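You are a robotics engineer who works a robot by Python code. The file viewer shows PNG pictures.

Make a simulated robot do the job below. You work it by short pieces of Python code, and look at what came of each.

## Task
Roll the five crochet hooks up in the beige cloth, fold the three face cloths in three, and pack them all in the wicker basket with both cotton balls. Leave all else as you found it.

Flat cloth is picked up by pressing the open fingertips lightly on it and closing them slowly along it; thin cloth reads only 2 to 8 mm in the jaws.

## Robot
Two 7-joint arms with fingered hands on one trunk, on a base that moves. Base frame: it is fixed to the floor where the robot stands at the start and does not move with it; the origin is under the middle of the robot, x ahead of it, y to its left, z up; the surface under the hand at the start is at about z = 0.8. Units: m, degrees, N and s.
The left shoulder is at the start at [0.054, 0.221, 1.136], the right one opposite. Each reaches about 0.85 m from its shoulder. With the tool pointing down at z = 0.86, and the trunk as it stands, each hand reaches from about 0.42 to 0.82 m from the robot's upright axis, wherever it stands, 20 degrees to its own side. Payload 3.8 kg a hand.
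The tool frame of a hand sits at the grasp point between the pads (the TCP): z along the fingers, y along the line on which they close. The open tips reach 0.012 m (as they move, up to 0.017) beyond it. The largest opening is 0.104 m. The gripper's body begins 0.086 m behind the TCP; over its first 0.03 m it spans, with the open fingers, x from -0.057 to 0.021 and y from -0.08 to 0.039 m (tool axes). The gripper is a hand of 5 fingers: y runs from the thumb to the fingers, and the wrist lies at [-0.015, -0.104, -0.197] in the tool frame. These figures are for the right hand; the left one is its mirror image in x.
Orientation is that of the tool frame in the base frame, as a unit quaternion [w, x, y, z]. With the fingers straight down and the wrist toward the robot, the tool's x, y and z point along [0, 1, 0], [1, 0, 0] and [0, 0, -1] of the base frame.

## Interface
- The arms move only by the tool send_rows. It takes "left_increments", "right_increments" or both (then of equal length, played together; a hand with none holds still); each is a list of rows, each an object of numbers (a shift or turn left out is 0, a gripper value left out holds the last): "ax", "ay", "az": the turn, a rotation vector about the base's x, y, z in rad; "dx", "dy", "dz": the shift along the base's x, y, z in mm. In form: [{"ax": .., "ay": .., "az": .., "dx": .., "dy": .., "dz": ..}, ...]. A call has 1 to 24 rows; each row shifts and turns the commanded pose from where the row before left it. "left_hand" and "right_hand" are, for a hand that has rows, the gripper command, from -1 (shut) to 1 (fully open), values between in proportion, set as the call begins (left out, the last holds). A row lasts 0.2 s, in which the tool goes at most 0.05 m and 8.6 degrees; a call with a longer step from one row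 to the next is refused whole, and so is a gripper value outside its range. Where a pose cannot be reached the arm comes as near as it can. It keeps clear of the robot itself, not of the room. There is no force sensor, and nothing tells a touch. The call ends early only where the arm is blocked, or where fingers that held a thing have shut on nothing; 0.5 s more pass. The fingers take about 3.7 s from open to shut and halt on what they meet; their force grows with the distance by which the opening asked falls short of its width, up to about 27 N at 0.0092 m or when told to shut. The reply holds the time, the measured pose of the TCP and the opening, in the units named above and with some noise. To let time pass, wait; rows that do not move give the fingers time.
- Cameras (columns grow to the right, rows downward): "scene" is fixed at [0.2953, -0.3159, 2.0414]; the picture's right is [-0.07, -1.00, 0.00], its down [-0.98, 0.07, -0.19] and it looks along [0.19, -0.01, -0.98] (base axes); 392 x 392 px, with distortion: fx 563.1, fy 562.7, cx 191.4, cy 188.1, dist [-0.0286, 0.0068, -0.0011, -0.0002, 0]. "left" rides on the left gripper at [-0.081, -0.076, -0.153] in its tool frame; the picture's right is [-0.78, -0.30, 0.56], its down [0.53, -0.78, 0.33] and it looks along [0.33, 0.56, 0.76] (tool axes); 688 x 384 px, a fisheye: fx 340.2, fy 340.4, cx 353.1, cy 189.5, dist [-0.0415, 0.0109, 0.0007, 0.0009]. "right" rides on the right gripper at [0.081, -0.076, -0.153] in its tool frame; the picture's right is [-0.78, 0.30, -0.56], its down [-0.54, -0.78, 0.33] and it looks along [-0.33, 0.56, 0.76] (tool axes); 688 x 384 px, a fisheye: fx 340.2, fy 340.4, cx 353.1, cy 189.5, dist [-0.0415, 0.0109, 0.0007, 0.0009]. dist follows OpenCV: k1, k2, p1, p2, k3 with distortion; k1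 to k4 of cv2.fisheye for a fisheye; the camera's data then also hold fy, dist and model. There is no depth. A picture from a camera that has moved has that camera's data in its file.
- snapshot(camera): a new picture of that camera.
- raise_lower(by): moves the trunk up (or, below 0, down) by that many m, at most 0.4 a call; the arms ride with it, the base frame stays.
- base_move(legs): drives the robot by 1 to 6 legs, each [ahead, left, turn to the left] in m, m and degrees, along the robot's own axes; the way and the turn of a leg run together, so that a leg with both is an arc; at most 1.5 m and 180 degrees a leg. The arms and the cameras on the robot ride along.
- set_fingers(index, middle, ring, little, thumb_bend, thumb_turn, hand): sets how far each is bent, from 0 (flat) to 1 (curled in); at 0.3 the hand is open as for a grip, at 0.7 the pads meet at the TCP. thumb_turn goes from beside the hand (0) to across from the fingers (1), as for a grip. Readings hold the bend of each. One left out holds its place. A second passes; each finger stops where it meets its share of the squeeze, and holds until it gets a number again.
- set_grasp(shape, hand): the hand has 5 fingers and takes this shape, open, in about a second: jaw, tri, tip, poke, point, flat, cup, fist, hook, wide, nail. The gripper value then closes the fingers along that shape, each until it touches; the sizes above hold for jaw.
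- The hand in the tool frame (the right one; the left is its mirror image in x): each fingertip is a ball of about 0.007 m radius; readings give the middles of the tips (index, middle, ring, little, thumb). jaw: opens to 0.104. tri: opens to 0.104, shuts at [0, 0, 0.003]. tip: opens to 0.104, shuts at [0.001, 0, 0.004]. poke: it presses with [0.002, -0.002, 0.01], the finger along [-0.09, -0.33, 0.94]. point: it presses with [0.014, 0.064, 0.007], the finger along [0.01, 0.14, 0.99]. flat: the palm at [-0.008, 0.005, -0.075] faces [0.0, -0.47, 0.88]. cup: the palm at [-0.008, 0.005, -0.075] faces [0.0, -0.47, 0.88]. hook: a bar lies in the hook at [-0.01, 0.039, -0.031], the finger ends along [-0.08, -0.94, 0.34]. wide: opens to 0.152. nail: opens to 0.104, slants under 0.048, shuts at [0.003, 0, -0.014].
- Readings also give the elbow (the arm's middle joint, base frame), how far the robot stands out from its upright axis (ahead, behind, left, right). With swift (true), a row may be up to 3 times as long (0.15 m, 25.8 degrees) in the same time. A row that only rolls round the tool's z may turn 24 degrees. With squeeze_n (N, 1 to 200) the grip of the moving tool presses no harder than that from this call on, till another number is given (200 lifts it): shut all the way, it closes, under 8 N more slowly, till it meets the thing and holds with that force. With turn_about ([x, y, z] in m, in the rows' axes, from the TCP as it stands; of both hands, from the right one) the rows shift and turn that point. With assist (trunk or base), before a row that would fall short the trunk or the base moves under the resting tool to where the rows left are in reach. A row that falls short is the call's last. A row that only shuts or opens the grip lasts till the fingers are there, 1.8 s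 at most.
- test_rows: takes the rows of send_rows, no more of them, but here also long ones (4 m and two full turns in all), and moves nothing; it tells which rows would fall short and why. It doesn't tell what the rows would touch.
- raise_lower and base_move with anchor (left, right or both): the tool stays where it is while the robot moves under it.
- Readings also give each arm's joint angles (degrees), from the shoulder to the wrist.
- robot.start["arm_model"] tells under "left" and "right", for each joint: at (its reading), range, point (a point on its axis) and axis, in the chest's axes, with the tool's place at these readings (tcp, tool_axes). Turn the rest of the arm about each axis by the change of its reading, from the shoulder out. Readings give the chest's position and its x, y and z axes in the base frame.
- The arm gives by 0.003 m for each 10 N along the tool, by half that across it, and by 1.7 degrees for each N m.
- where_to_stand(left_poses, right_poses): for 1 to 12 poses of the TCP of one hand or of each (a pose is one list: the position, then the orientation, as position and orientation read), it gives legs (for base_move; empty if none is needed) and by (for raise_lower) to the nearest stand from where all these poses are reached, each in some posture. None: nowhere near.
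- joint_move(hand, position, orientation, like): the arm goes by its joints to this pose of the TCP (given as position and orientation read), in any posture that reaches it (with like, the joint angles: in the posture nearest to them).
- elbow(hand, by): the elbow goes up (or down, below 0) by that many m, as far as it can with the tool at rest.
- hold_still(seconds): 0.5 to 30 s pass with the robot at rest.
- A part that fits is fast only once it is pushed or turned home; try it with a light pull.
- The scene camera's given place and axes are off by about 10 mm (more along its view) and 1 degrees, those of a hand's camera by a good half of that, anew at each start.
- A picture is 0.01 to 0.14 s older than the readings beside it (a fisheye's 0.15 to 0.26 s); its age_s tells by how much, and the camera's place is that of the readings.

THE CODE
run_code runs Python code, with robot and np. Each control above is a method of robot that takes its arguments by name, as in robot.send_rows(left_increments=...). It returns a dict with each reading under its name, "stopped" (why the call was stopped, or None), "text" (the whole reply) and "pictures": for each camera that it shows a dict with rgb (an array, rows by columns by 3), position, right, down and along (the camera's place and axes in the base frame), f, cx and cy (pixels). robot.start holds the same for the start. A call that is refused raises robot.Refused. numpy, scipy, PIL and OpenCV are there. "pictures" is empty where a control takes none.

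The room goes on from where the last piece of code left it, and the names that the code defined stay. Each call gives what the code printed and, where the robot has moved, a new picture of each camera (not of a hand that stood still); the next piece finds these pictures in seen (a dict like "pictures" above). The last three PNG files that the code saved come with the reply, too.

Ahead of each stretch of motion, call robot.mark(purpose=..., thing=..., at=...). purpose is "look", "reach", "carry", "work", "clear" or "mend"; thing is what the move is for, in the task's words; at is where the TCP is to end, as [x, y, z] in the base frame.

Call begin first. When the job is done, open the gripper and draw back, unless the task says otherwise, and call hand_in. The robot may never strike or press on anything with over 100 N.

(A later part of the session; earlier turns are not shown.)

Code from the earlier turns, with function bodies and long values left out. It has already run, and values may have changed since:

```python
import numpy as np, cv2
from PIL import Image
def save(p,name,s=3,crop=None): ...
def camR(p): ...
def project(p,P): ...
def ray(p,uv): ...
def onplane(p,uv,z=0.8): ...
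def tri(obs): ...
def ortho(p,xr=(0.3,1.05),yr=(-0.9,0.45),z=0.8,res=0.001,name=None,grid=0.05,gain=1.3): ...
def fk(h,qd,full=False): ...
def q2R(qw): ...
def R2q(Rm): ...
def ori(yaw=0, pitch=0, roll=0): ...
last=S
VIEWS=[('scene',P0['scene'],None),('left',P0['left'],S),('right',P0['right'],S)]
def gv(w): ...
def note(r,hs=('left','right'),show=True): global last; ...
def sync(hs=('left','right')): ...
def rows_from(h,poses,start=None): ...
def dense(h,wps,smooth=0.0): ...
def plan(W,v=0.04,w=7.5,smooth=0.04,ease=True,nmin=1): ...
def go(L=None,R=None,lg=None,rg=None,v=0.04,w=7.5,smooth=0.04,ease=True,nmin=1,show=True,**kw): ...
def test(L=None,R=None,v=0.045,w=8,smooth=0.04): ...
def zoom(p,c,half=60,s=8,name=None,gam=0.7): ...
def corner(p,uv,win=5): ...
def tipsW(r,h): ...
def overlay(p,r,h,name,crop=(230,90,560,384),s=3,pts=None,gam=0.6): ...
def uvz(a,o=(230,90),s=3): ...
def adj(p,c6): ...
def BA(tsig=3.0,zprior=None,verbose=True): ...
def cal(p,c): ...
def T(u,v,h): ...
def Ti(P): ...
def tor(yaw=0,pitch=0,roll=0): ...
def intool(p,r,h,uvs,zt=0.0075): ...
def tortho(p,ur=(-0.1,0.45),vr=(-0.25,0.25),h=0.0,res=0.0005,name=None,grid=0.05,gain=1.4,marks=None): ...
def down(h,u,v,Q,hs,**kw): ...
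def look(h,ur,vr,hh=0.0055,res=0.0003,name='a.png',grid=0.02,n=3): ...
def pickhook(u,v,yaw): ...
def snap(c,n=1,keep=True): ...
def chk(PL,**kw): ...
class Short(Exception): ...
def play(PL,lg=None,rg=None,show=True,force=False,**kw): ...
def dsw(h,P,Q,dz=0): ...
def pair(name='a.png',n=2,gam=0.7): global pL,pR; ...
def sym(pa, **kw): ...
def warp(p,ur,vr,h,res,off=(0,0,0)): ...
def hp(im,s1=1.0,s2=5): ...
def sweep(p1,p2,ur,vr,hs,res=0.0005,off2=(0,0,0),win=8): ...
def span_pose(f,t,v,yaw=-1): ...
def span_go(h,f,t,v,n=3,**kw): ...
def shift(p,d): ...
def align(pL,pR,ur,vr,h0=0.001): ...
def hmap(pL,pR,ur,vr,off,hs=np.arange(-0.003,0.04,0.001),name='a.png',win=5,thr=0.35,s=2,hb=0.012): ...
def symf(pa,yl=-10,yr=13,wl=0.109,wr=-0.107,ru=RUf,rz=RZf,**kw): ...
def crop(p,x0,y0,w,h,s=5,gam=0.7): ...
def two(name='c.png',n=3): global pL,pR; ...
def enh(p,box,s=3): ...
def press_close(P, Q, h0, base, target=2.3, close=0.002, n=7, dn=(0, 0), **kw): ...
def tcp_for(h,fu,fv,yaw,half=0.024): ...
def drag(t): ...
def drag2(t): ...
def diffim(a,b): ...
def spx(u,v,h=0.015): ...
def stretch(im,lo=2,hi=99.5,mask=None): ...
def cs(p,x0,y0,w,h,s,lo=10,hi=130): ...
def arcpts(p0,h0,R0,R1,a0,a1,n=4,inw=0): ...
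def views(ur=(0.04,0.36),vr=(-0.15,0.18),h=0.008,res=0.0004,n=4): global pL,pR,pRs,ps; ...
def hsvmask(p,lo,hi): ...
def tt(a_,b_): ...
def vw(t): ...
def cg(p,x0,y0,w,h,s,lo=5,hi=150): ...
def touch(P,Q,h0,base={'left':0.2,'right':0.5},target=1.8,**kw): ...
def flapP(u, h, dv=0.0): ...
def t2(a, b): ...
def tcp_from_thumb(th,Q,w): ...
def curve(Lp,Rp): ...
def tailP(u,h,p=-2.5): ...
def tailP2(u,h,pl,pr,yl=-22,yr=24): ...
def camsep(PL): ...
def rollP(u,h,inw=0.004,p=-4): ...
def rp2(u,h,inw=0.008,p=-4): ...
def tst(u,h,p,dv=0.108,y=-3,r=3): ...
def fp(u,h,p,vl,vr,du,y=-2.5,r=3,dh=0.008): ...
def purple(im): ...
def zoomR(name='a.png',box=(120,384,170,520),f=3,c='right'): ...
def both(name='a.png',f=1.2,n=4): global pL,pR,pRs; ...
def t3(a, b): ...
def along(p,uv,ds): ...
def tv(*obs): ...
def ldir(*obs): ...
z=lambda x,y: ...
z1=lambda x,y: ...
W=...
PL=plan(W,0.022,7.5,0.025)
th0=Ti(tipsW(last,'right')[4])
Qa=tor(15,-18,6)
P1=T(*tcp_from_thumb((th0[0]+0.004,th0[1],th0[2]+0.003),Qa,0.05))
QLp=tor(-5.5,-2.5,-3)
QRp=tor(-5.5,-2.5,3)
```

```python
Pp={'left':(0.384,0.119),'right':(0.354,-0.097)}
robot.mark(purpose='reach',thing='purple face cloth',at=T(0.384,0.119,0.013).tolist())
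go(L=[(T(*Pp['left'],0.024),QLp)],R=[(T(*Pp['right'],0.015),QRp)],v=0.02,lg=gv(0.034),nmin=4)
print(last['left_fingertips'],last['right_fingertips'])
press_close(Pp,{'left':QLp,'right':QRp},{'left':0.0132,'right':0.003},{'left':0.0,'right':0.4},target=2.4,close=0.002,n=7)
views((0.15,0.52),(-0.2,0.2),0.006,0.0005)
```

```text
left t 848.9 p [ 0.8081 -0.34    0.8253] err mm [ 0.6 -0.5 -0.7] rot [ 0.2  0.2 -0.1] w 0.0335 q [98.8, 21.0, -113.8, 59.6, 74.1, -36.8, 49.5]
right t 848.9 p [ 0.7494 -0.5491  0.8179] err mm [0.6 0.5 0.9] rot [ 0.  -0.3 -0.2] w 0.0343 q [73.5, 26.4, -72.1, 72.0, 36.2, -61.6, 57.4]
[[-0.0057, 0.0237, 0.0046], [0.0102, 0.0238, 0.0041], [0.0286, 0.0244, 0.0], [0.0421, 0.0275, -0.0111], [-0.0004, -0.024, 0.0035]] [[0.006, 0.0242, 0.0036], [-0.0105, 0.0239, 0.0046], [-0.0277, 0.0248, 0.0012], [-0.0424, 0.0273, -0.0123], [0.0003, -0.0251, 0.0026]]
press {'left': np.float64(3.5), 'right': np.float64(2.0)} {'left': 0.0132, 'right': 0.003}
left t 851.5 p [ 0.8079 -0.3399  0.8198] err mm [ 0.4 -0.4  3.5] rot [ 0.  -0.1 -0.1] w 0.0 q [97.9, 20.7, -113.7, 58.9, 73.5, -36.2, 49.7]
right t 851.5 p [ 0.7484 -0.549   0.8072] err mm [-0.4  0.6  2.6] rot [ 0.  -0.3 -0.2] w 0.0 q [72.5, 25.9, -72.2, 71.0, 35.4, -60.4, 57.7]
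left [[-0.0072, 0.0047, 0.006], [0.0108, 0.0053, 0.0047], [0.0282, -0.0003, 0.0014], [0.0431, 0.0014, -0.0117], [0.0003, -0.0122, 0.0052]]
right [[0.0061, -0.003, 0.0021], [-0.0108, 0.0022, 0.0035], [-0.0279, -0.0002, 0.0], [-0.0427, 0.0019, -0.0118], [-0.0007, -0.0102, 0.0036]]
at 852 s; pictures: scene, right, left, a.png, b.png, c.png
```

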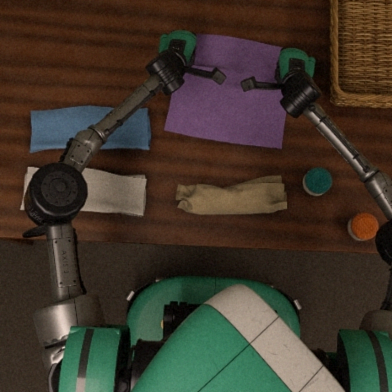

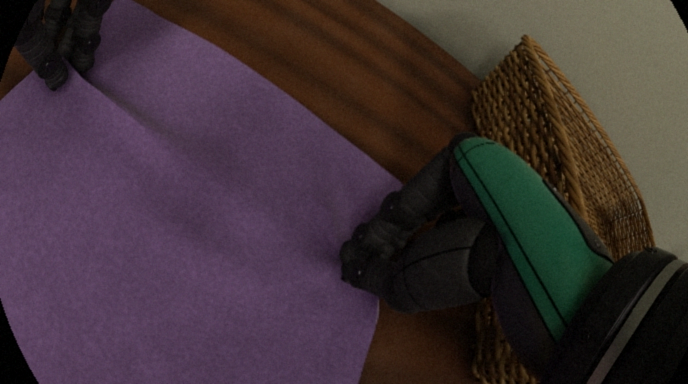

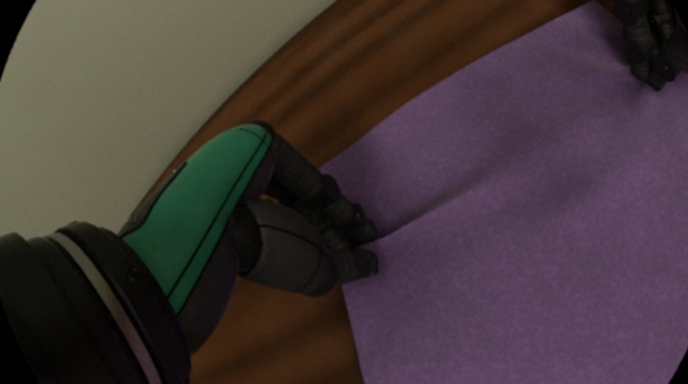

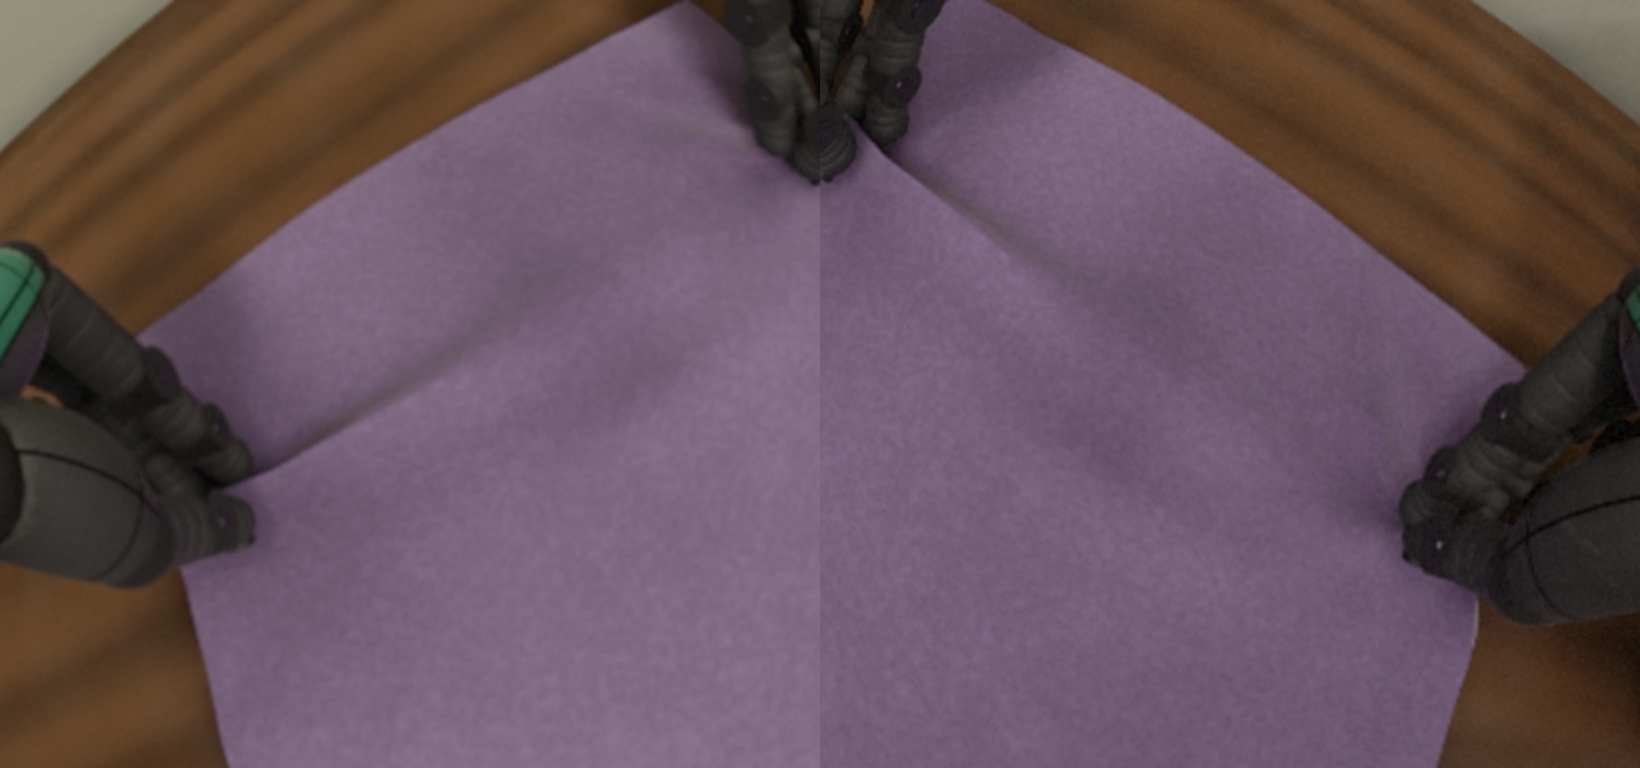

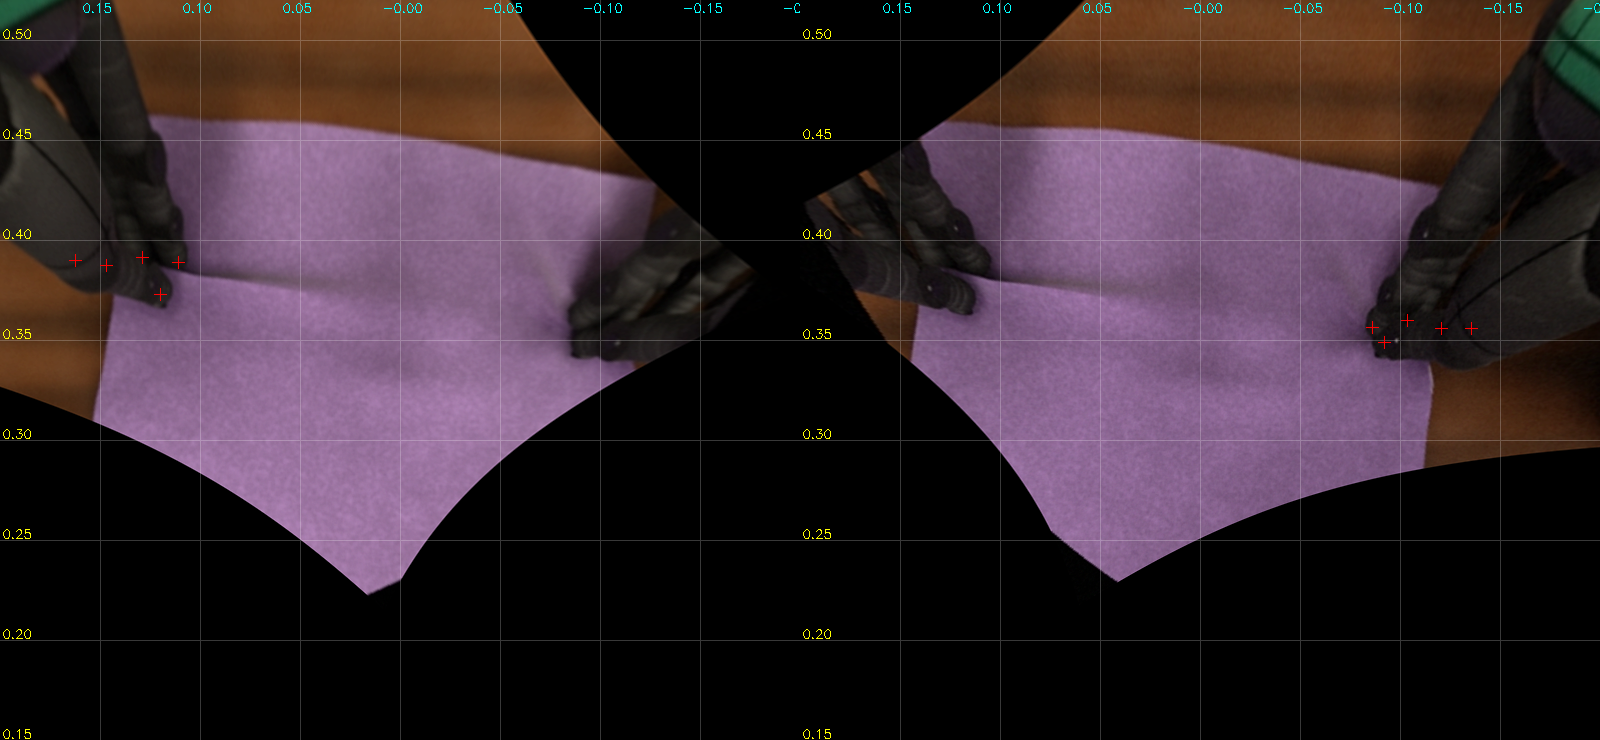

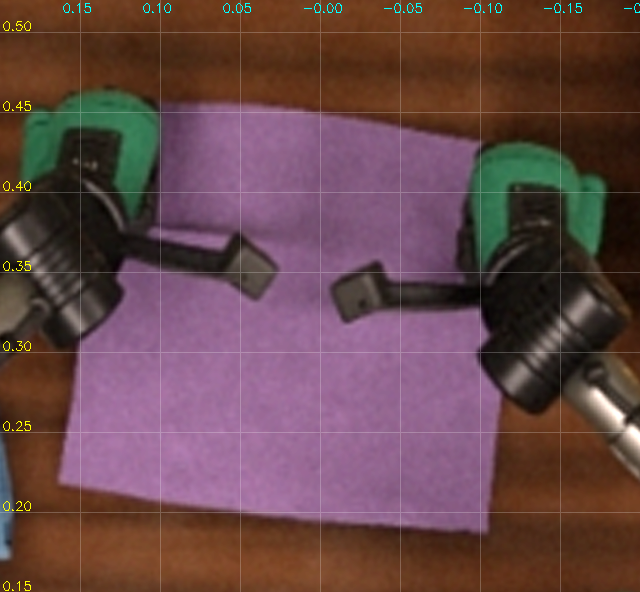

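```python
robot.mark(purpose='work',thing='purple face cloth',at=T(0.222,0.135,0.029).tolist())
pts=[(0.379,0.026,-2.5,0.1195,-0.0965,0.030,-5.5,3,0.0095),(0.368,0.041,-3.5,0.1205,-0.0955,0.030,-5.5,3,0.009)]
W={'left':[fp(*p)[0] for p in pts],'right':[fp(*p)[1] for p in pts]}
try: play(plan(W,0.012,7.5,0.01))
except Short: pass
print(last['left_fingertips'],last['right_fingertips'])
views((0.15,0.52),(-0.2,0.2),0.006,0.0005)
```

```text
left t 853.0 p [ 0.7925 -0.3354  0.8432] err mm [0.7 0.5 0.2] rot [ 0.1  0.3 -0. ] w 0.0 q [102.9, 25.1, -115.9, 68.7, 70.0, -37.9, 56.3]
right t 853.0 p [ 0.7335 -0.5457  0.8349] err mm [0.3 0.2 0.9] rot [ 0.2 -0.1 -0.3] w 0.0 q [74.1, 29.8, -72.8, 79.4, 35.7, -64.5, 60.8]
[[-0.0061, 0.0054, 0.0049], [0.0119, 0.0037, 0.0042], [0.0282, -0.0003, 0.0014], [0.0431, 0.0014, -0.0117], [-0.0002, -0.0098, 0.0038]] [[0.006, 0.0001, 0.0028], [-0.0142, 0.003, 0.0054], [-0.0279, -0.0002, 0.0], [-0.0427, 0.0019, -0.0118], [-0.0022, -0.0028, 0.0021]]
at 853 s; pictures: scene, right, left, a.png, b.png, c.png
```

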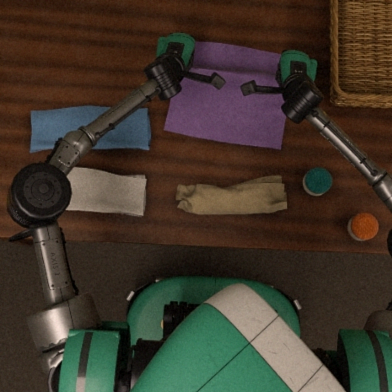

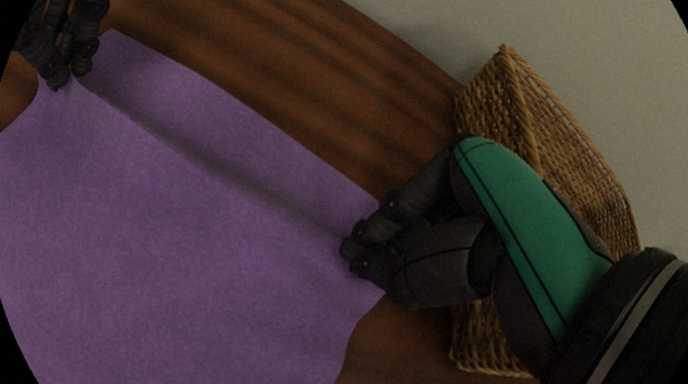

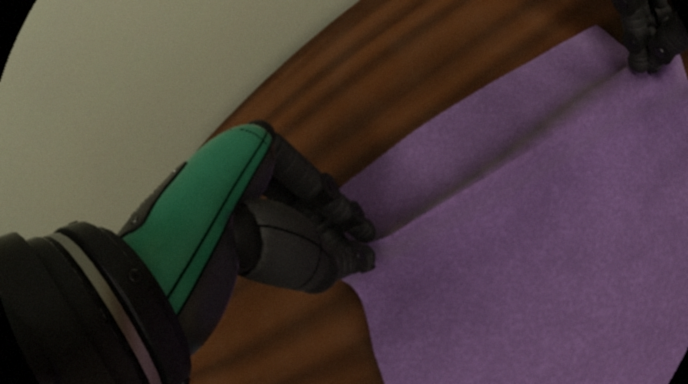

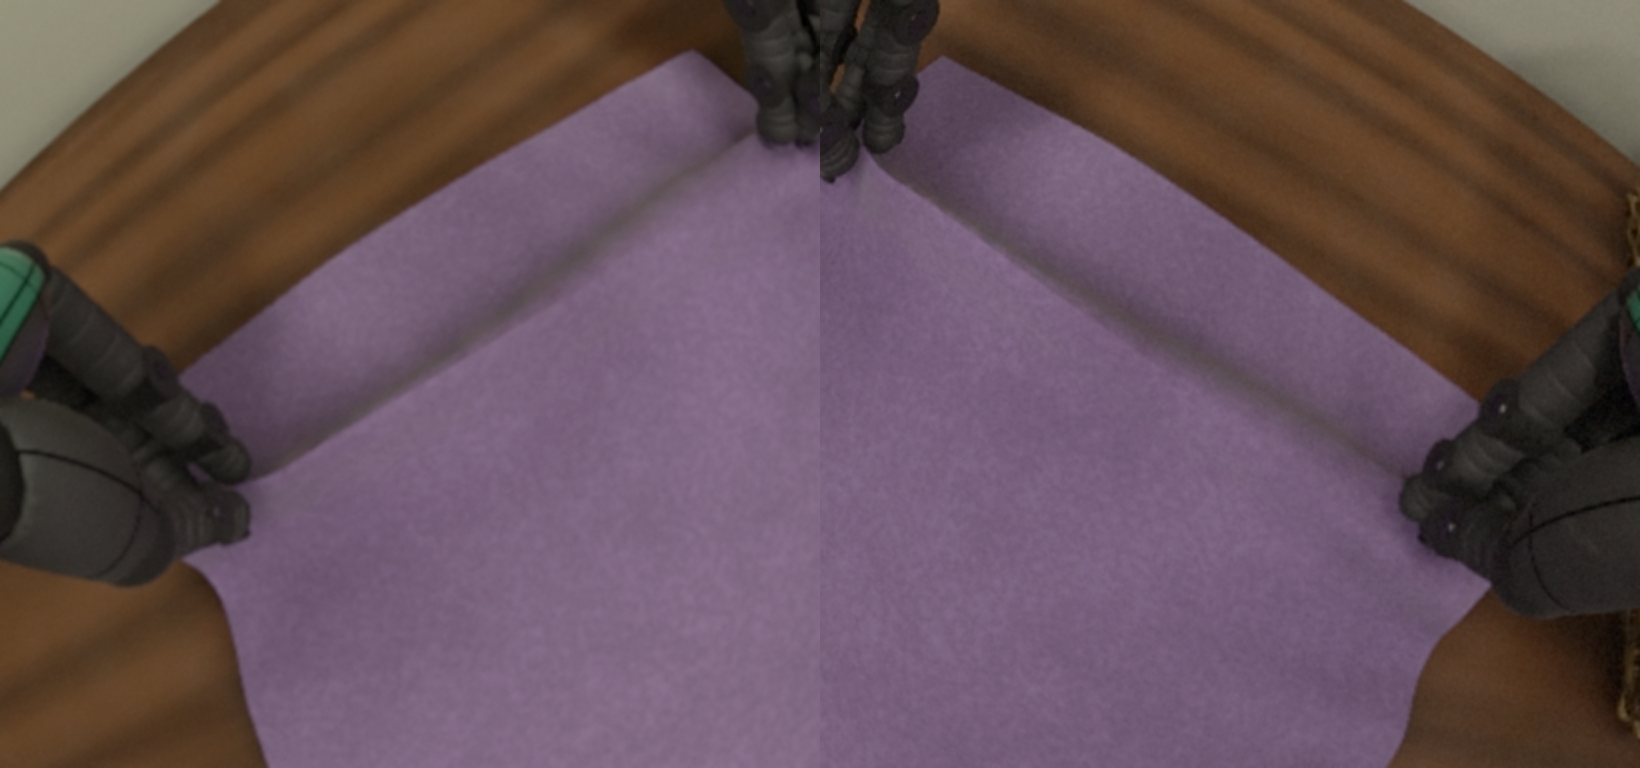

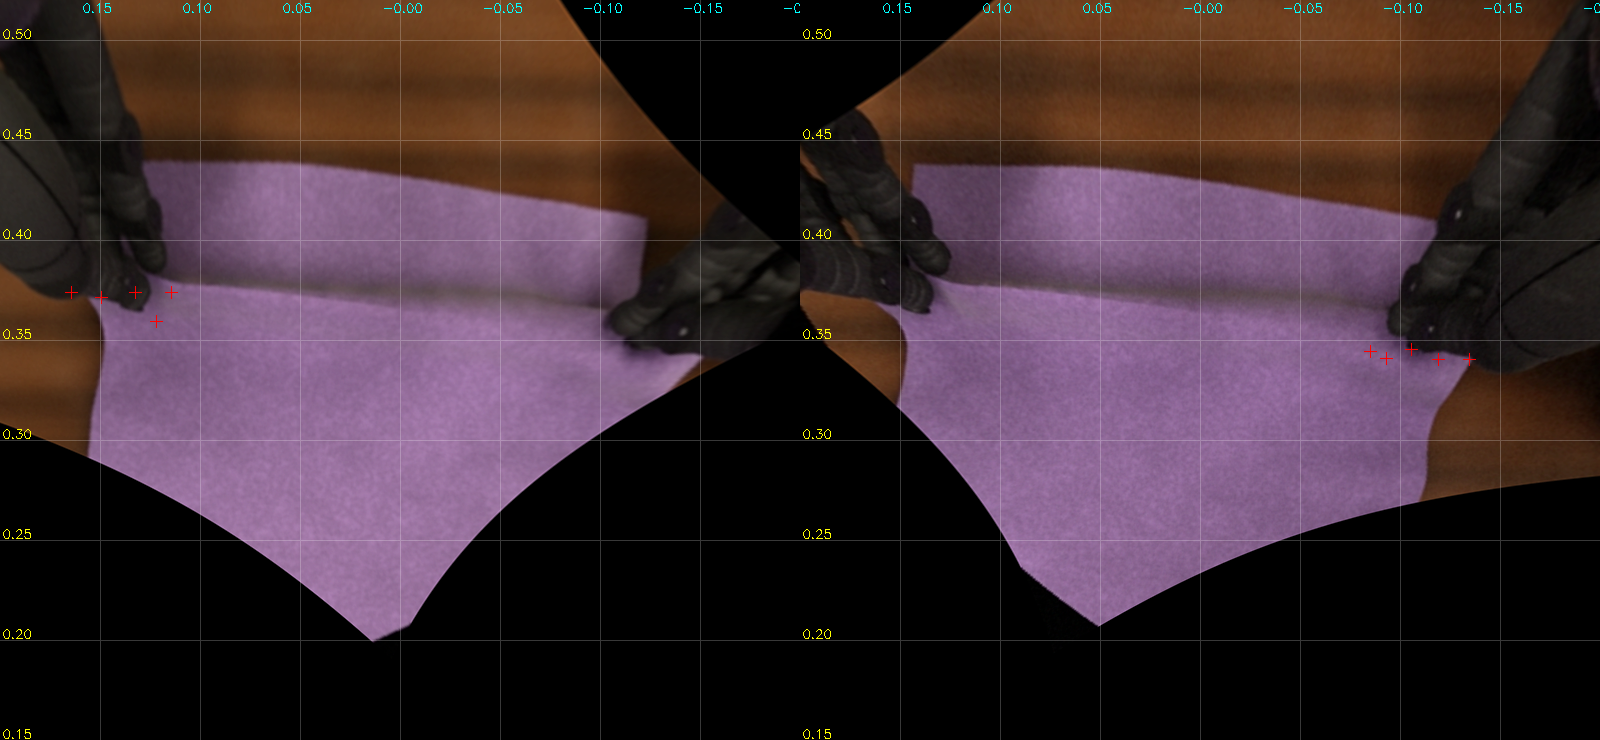

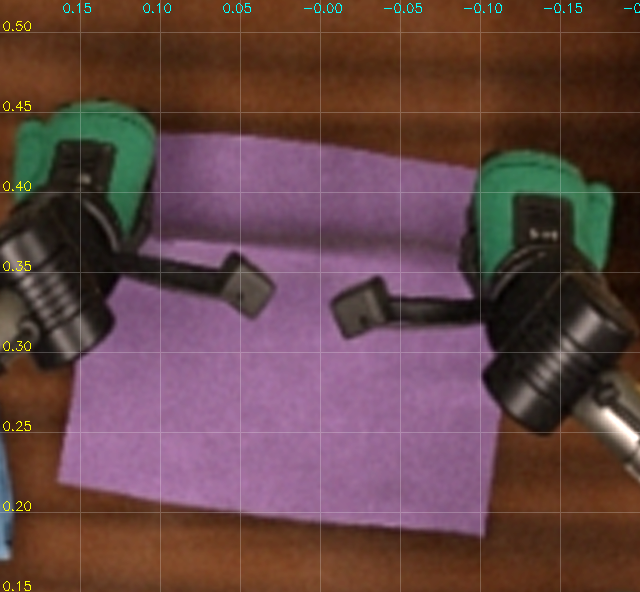

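```python
pts=[(0.355,0.056,-4.5,0.122,-0.094,0.030,-5.5,3,0.009),(0.333,0.075,-7,0.1245,-0.092,0.030,-5.5,3,0.009),(0.298,0.090,-10,0.128,-0.089,0.031,-5.5),(0.268,0.080,-14,0.131,-0.0865,0.031,-5.5),(0.241,0.057,-18,0.134,-0.084,0.032,-5.5),(0.223,0.029,-22,0.1365,-0.082,0.032,-5.5)]
W={'left':[fp(*p)[0] for p in pts],'right':[fp(*p)[1] for p in pts]}
try: play(plan(W,0.015,7.5,0.015))
except Short: pass
print(last['left_fingertips'],last['right_fingertips'])
views((0.12,0.38),(-0.2,0.2),0.012,0.0005)
```

```text
left t 856.3 p [ 0.6503 -0.3007  0.8312] err mm [ 0.  -0.1  0.2] rot [0.1 0.3 0. ] w 0.0 q [98.9, 50.6, -119.2, 117.8, 6.9, -54.2, 103.9]
right t 856.3 p [ 0.5895 -0.5126  0.8243] err mm [0.2 0.3 1.3] rot [ 0.4  0.1 -0. ] w 0.0 q [60.5, 46.2, -81.5, 121.1, -1.2, -76.7, 89.5]
[[-0.0058, 0.0065, 0.0046], [0.0119, 0.0037, 0.0042], [0.0282, -0.0003, 0.0014], [0.0431, 0.0014, -0.0117], [0.0005, -0.0096, 0.0037]] [[0.007, -0.0003, 0.0032], [-0.0119, 0.0035, 0.0058], [-0.0279, -0.0002, 0.0], [-0.0427, 0.0019, -0.0118], [-0.0026, 0.0002, 0.0004]]
at 856 s; pictures: scene, right, left, a.png, b.png, c.png
```

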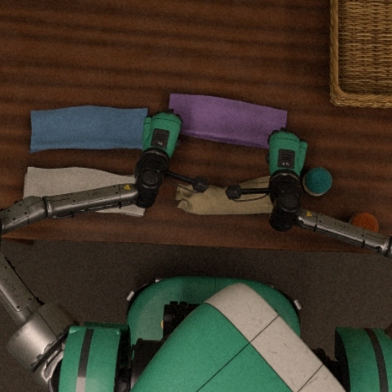

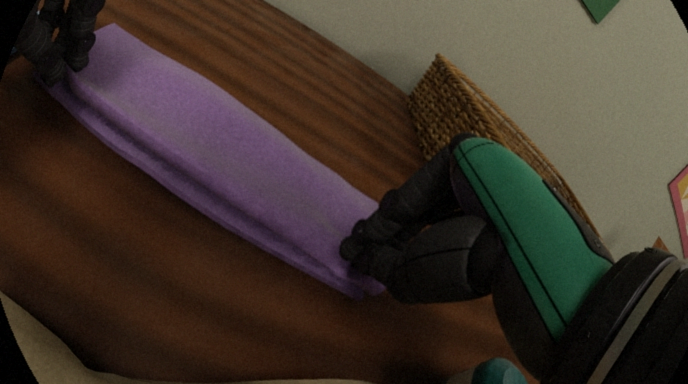

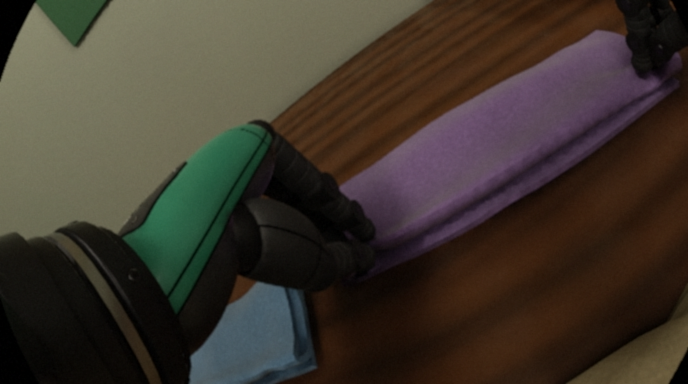

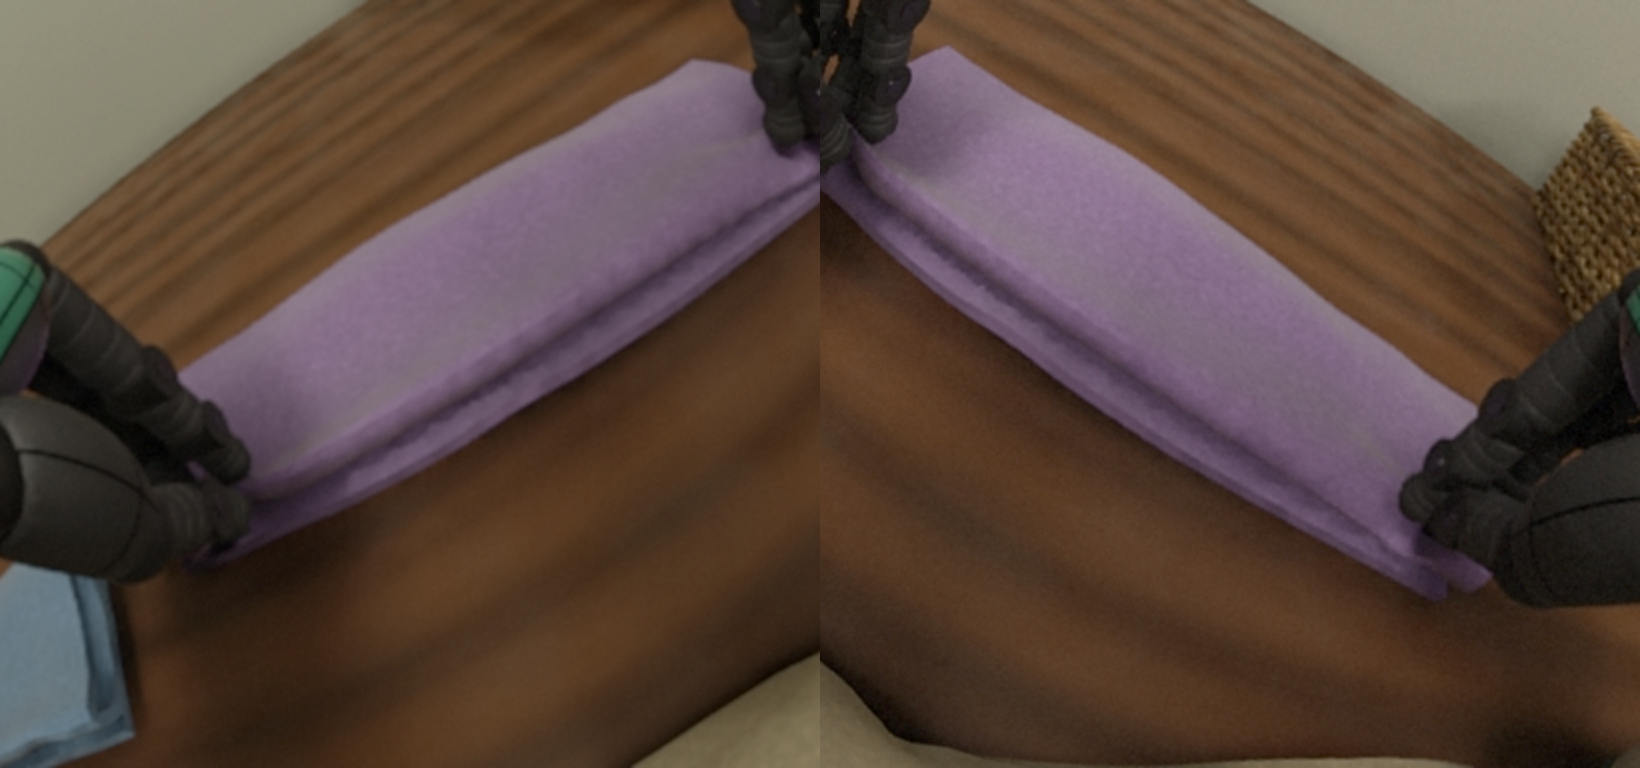

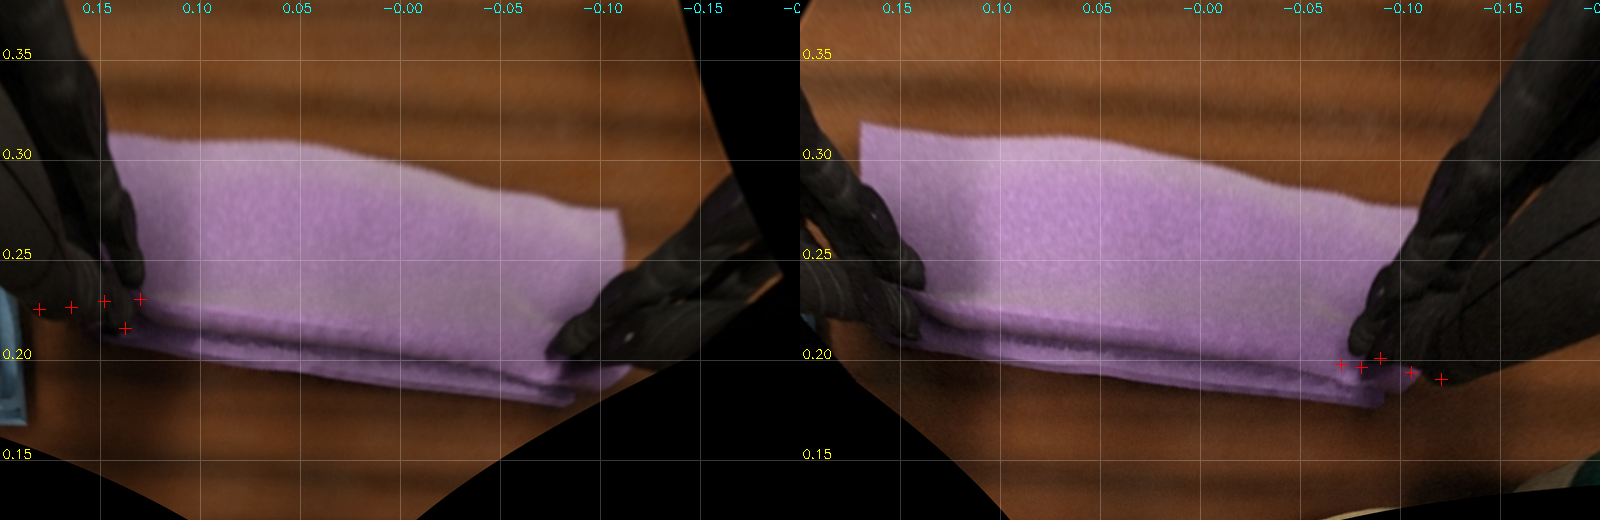

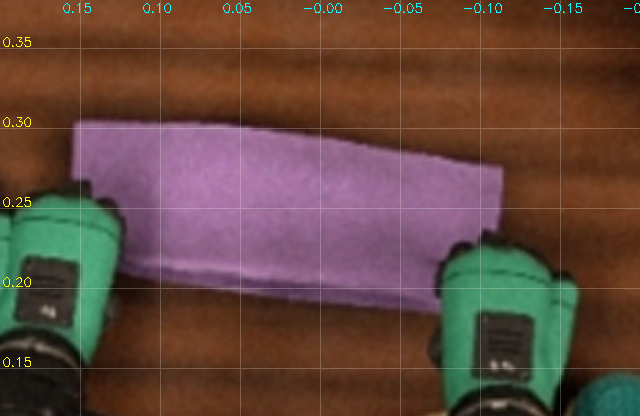

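```python
robot.mark(purpose='clear',thing='purple face cloth',at=T(0.216,0.137,0.034).tolist())
a=fp(0.216,0.034,-22,0.1375,-0.082,0.031,-5.5)
try: go(L=[a[0]],R=[a[1]],lg=gv(0.034),rg=gv(0.034),nmin=5,show=False)
except Short: pass
views((0.12,0.38),(-0.2,0.2),0.012,0.0005)
# views of the basket
idx=[i for i,(c,p,l) in enumerate(VIEWS) if i>=619]
for i in idx:
    c,p,l=VIEWS[i]
    if c=='left': print(i,c,l['time_s'],np.round(Ti(np.array(p['position'])),3))
```

```text
620 left 792.4 [0.196 0.059 0.255]
623 left 795.4 [0.09  0.2   0.289]
629 left 802.4 [0.09  0.201 0.289]
631 left 802.4 [0.09  0.201 0.289]
634 left 810.8 [0.089 0.2   0.289]
635 left 813.8 [0.088 0.284 0.313]
637 left 813.8 [0.088 0.284 0.313]
640 left 823.1 [0.234 0.19  0.295]
643 left 823.1 [0.234 0.19  0.295]
645 left 824.8 [0.301 0.174 0.286]
646 left 826.4 [0.31  0.114 0.248]
647 left 831.0 [0.31  0.114 0.247]
648 left 833.9 [0.209 0.177 0.468]
650 left 833.9 [0.208 0.177 0.469]
653 left 841.5 [0.341 0.122 0.195]
656 left 843.5 [0.341 0.122 0.195]
659 left 847.8 [0.297 0.051 0.213]
662 left 851.5 [0.296 0.055 0.171]
665 left 853.0 [0.278 0.057 0.194]
668 left 856.3 [0.089 0.077 0.147]
671 left 857.7 [0.082 0.077 0.152]
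at 858 s; pictures: scene, right, left, a.png, b.png, c.png
```

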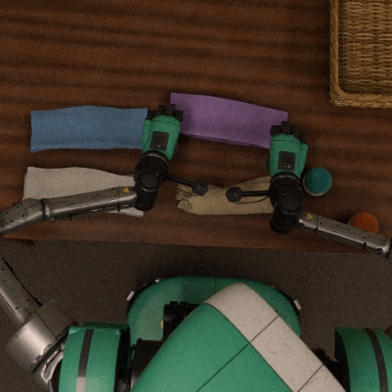

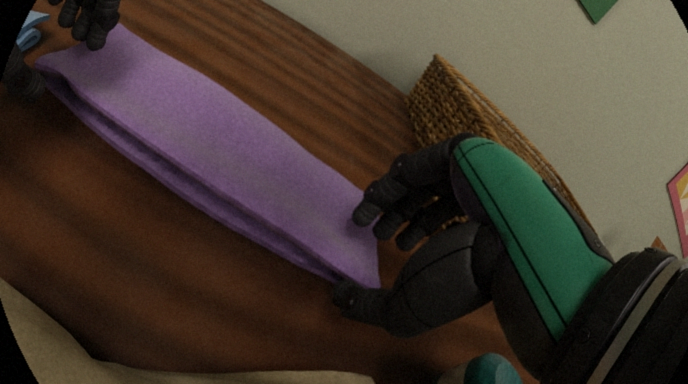

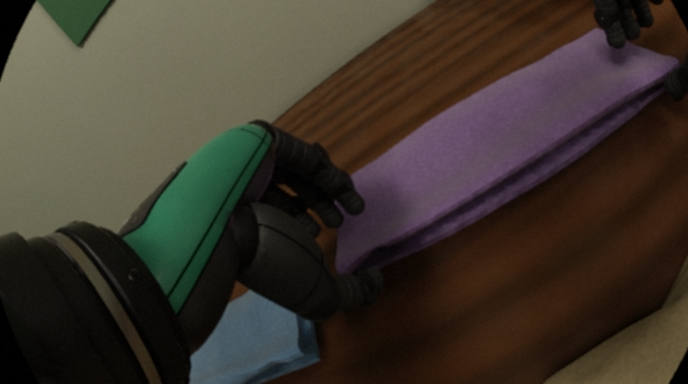

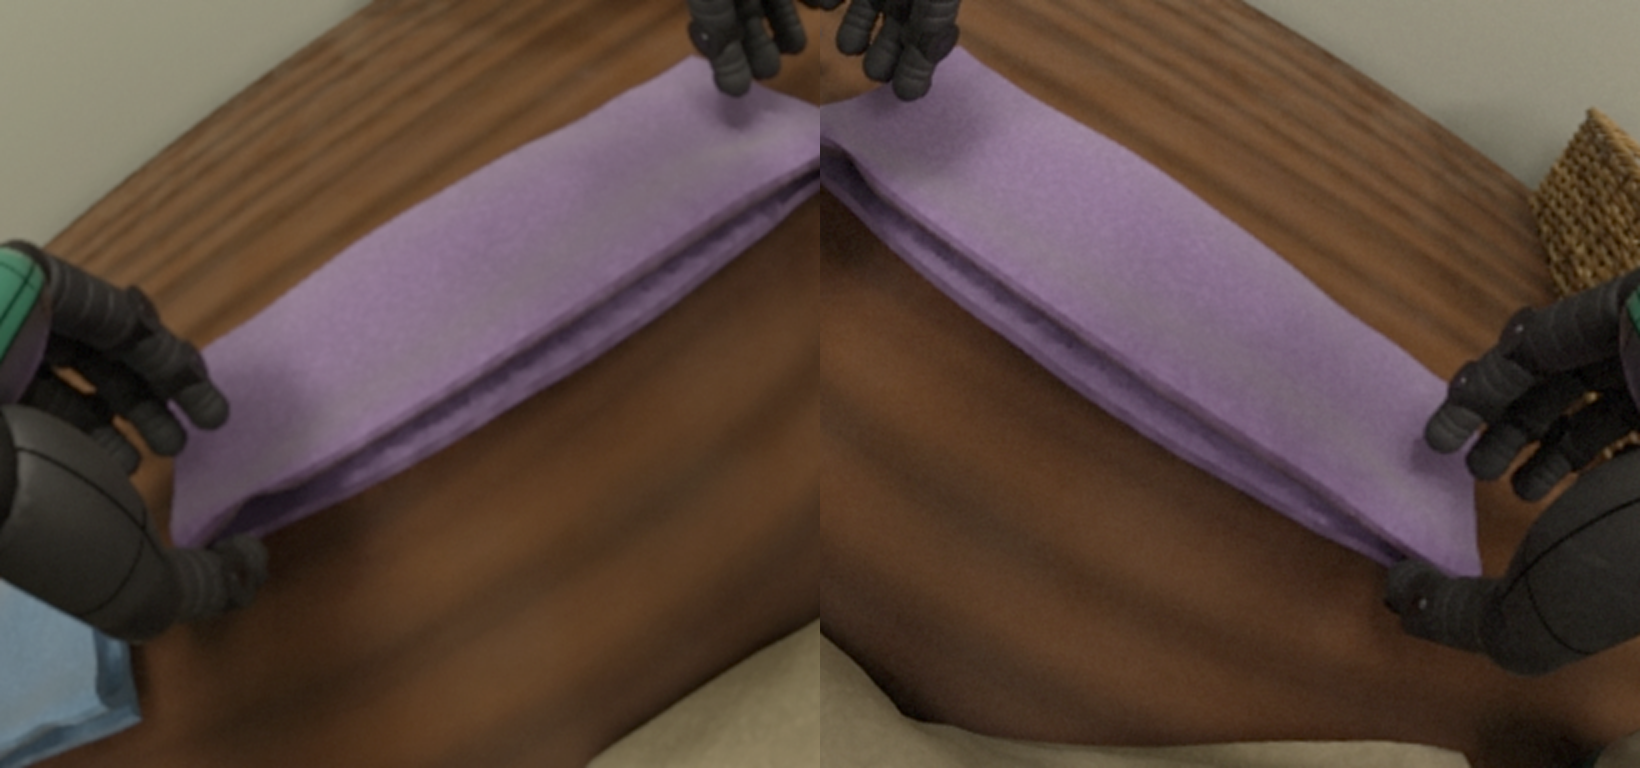

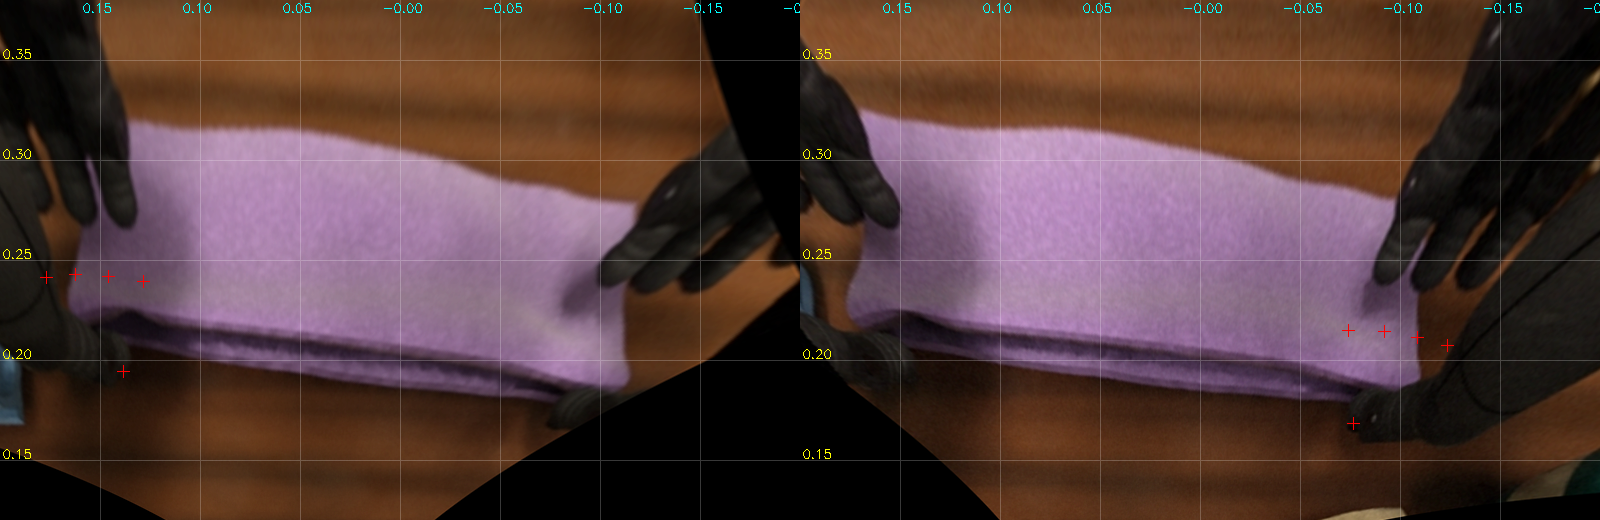

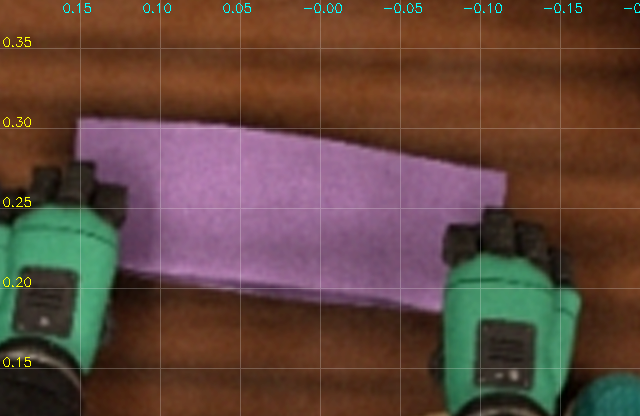

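```python
pa=cal(VIEWS[637][1],'left'); pb=cal(VIEWS[650][1],'left'); pc=cal(VIEWS[645][1],'left')
a=cv2.resize(pa['rgb'][40:200,380:620],None,fx=4,fy=4,interpolation=cv2.INTER_LANCZOS4)
b=cv2.resize(pb['rgb'][105:305,420:660],None,fx=4,fy=4,interpolation=cv2.INTER_LANCZOS4)
im=np.zeros((800,1920,3),np.uint8); im[:640,:960]=a; im[:,960:]=b
Image.fromarray(np.clip(im*2.0,0,255).astype(np.uint8)).save('a.png')
```

```text
at 858 s; pictures: a.png
```

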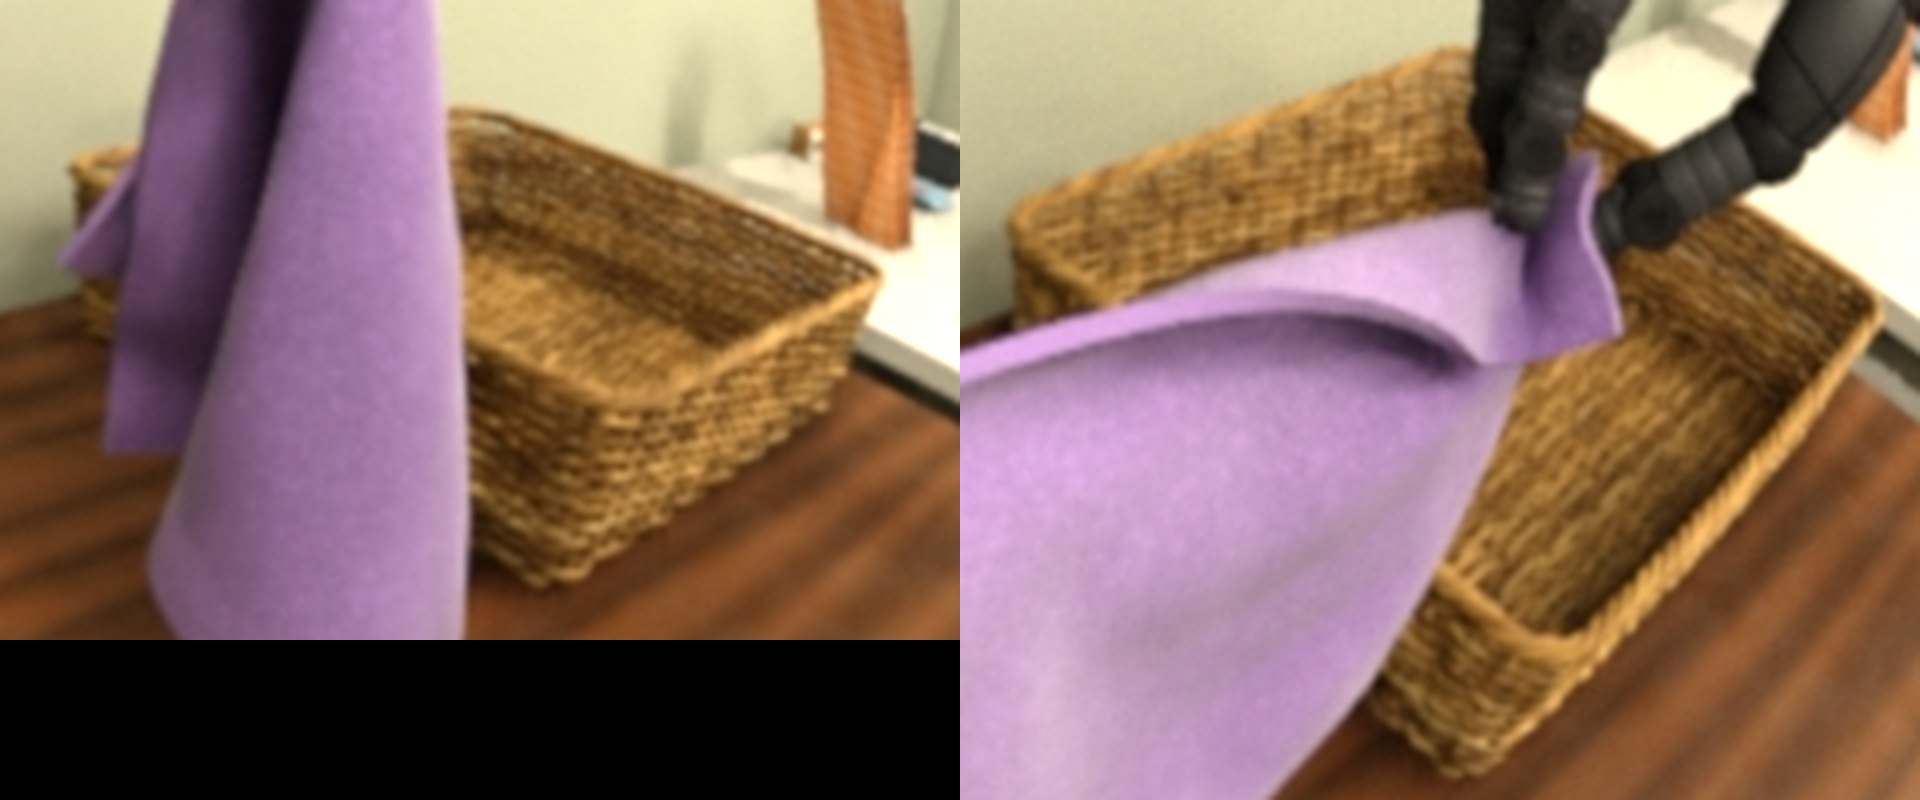

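```python
za=lambda x,y:(380+x/4-.5,40+y/4-.5); zb=lambda x,y:(420+(x-960)/4-.5,105+y/4-.5)
for nm,a,b in [('near-left',(625,410),(1552,648)),('near-right',(876,277),(1876,305)),('far-left',(75,168),(1018,218)),('far-right',(470,112),(1458,50)),('foot NL',(545,585),(1465,775))]:
    print(nm,tv((pa,za(*a)),(pb,zb(*b))))
ps=cal(snap('scene',6),'scene')
ims=[tortho(p,(0.2,0.72),(-0.74,-0.12),0.125,0.001,None,0.05,gain=1.8) for p in (pa,pb,ps)]
ims2=[tortho(p,(0.2,0.72),(-0.74,-0.12),0.008,0.001,None,0.05,gain=1.8) for p in (pa,pb,ps)]
Image.fromarray(np.vstack([np.hstack(ims),np.hstack(ims2)])).save('b.png')
```

```text
near-left (array([ 0.2999, -0.2214,  0.096 ]), array([2.8, 2.8]))
near-right (array([ 0.3043, -0.6528,  0.096 ]), array([3.6, 3.6]))
far-left (array([ 0.6479, -0.2102,  0.1071]), array([2., 2.]))
far-right (array([ 0.6631, -0.6446,  0.104 ]), array([3.3, 3.3]))
foot NL (array([ 0.311 , -0.2199,  0.0023]), array([2.2, 2.2]))
at 858 s; pictures: b.png
```

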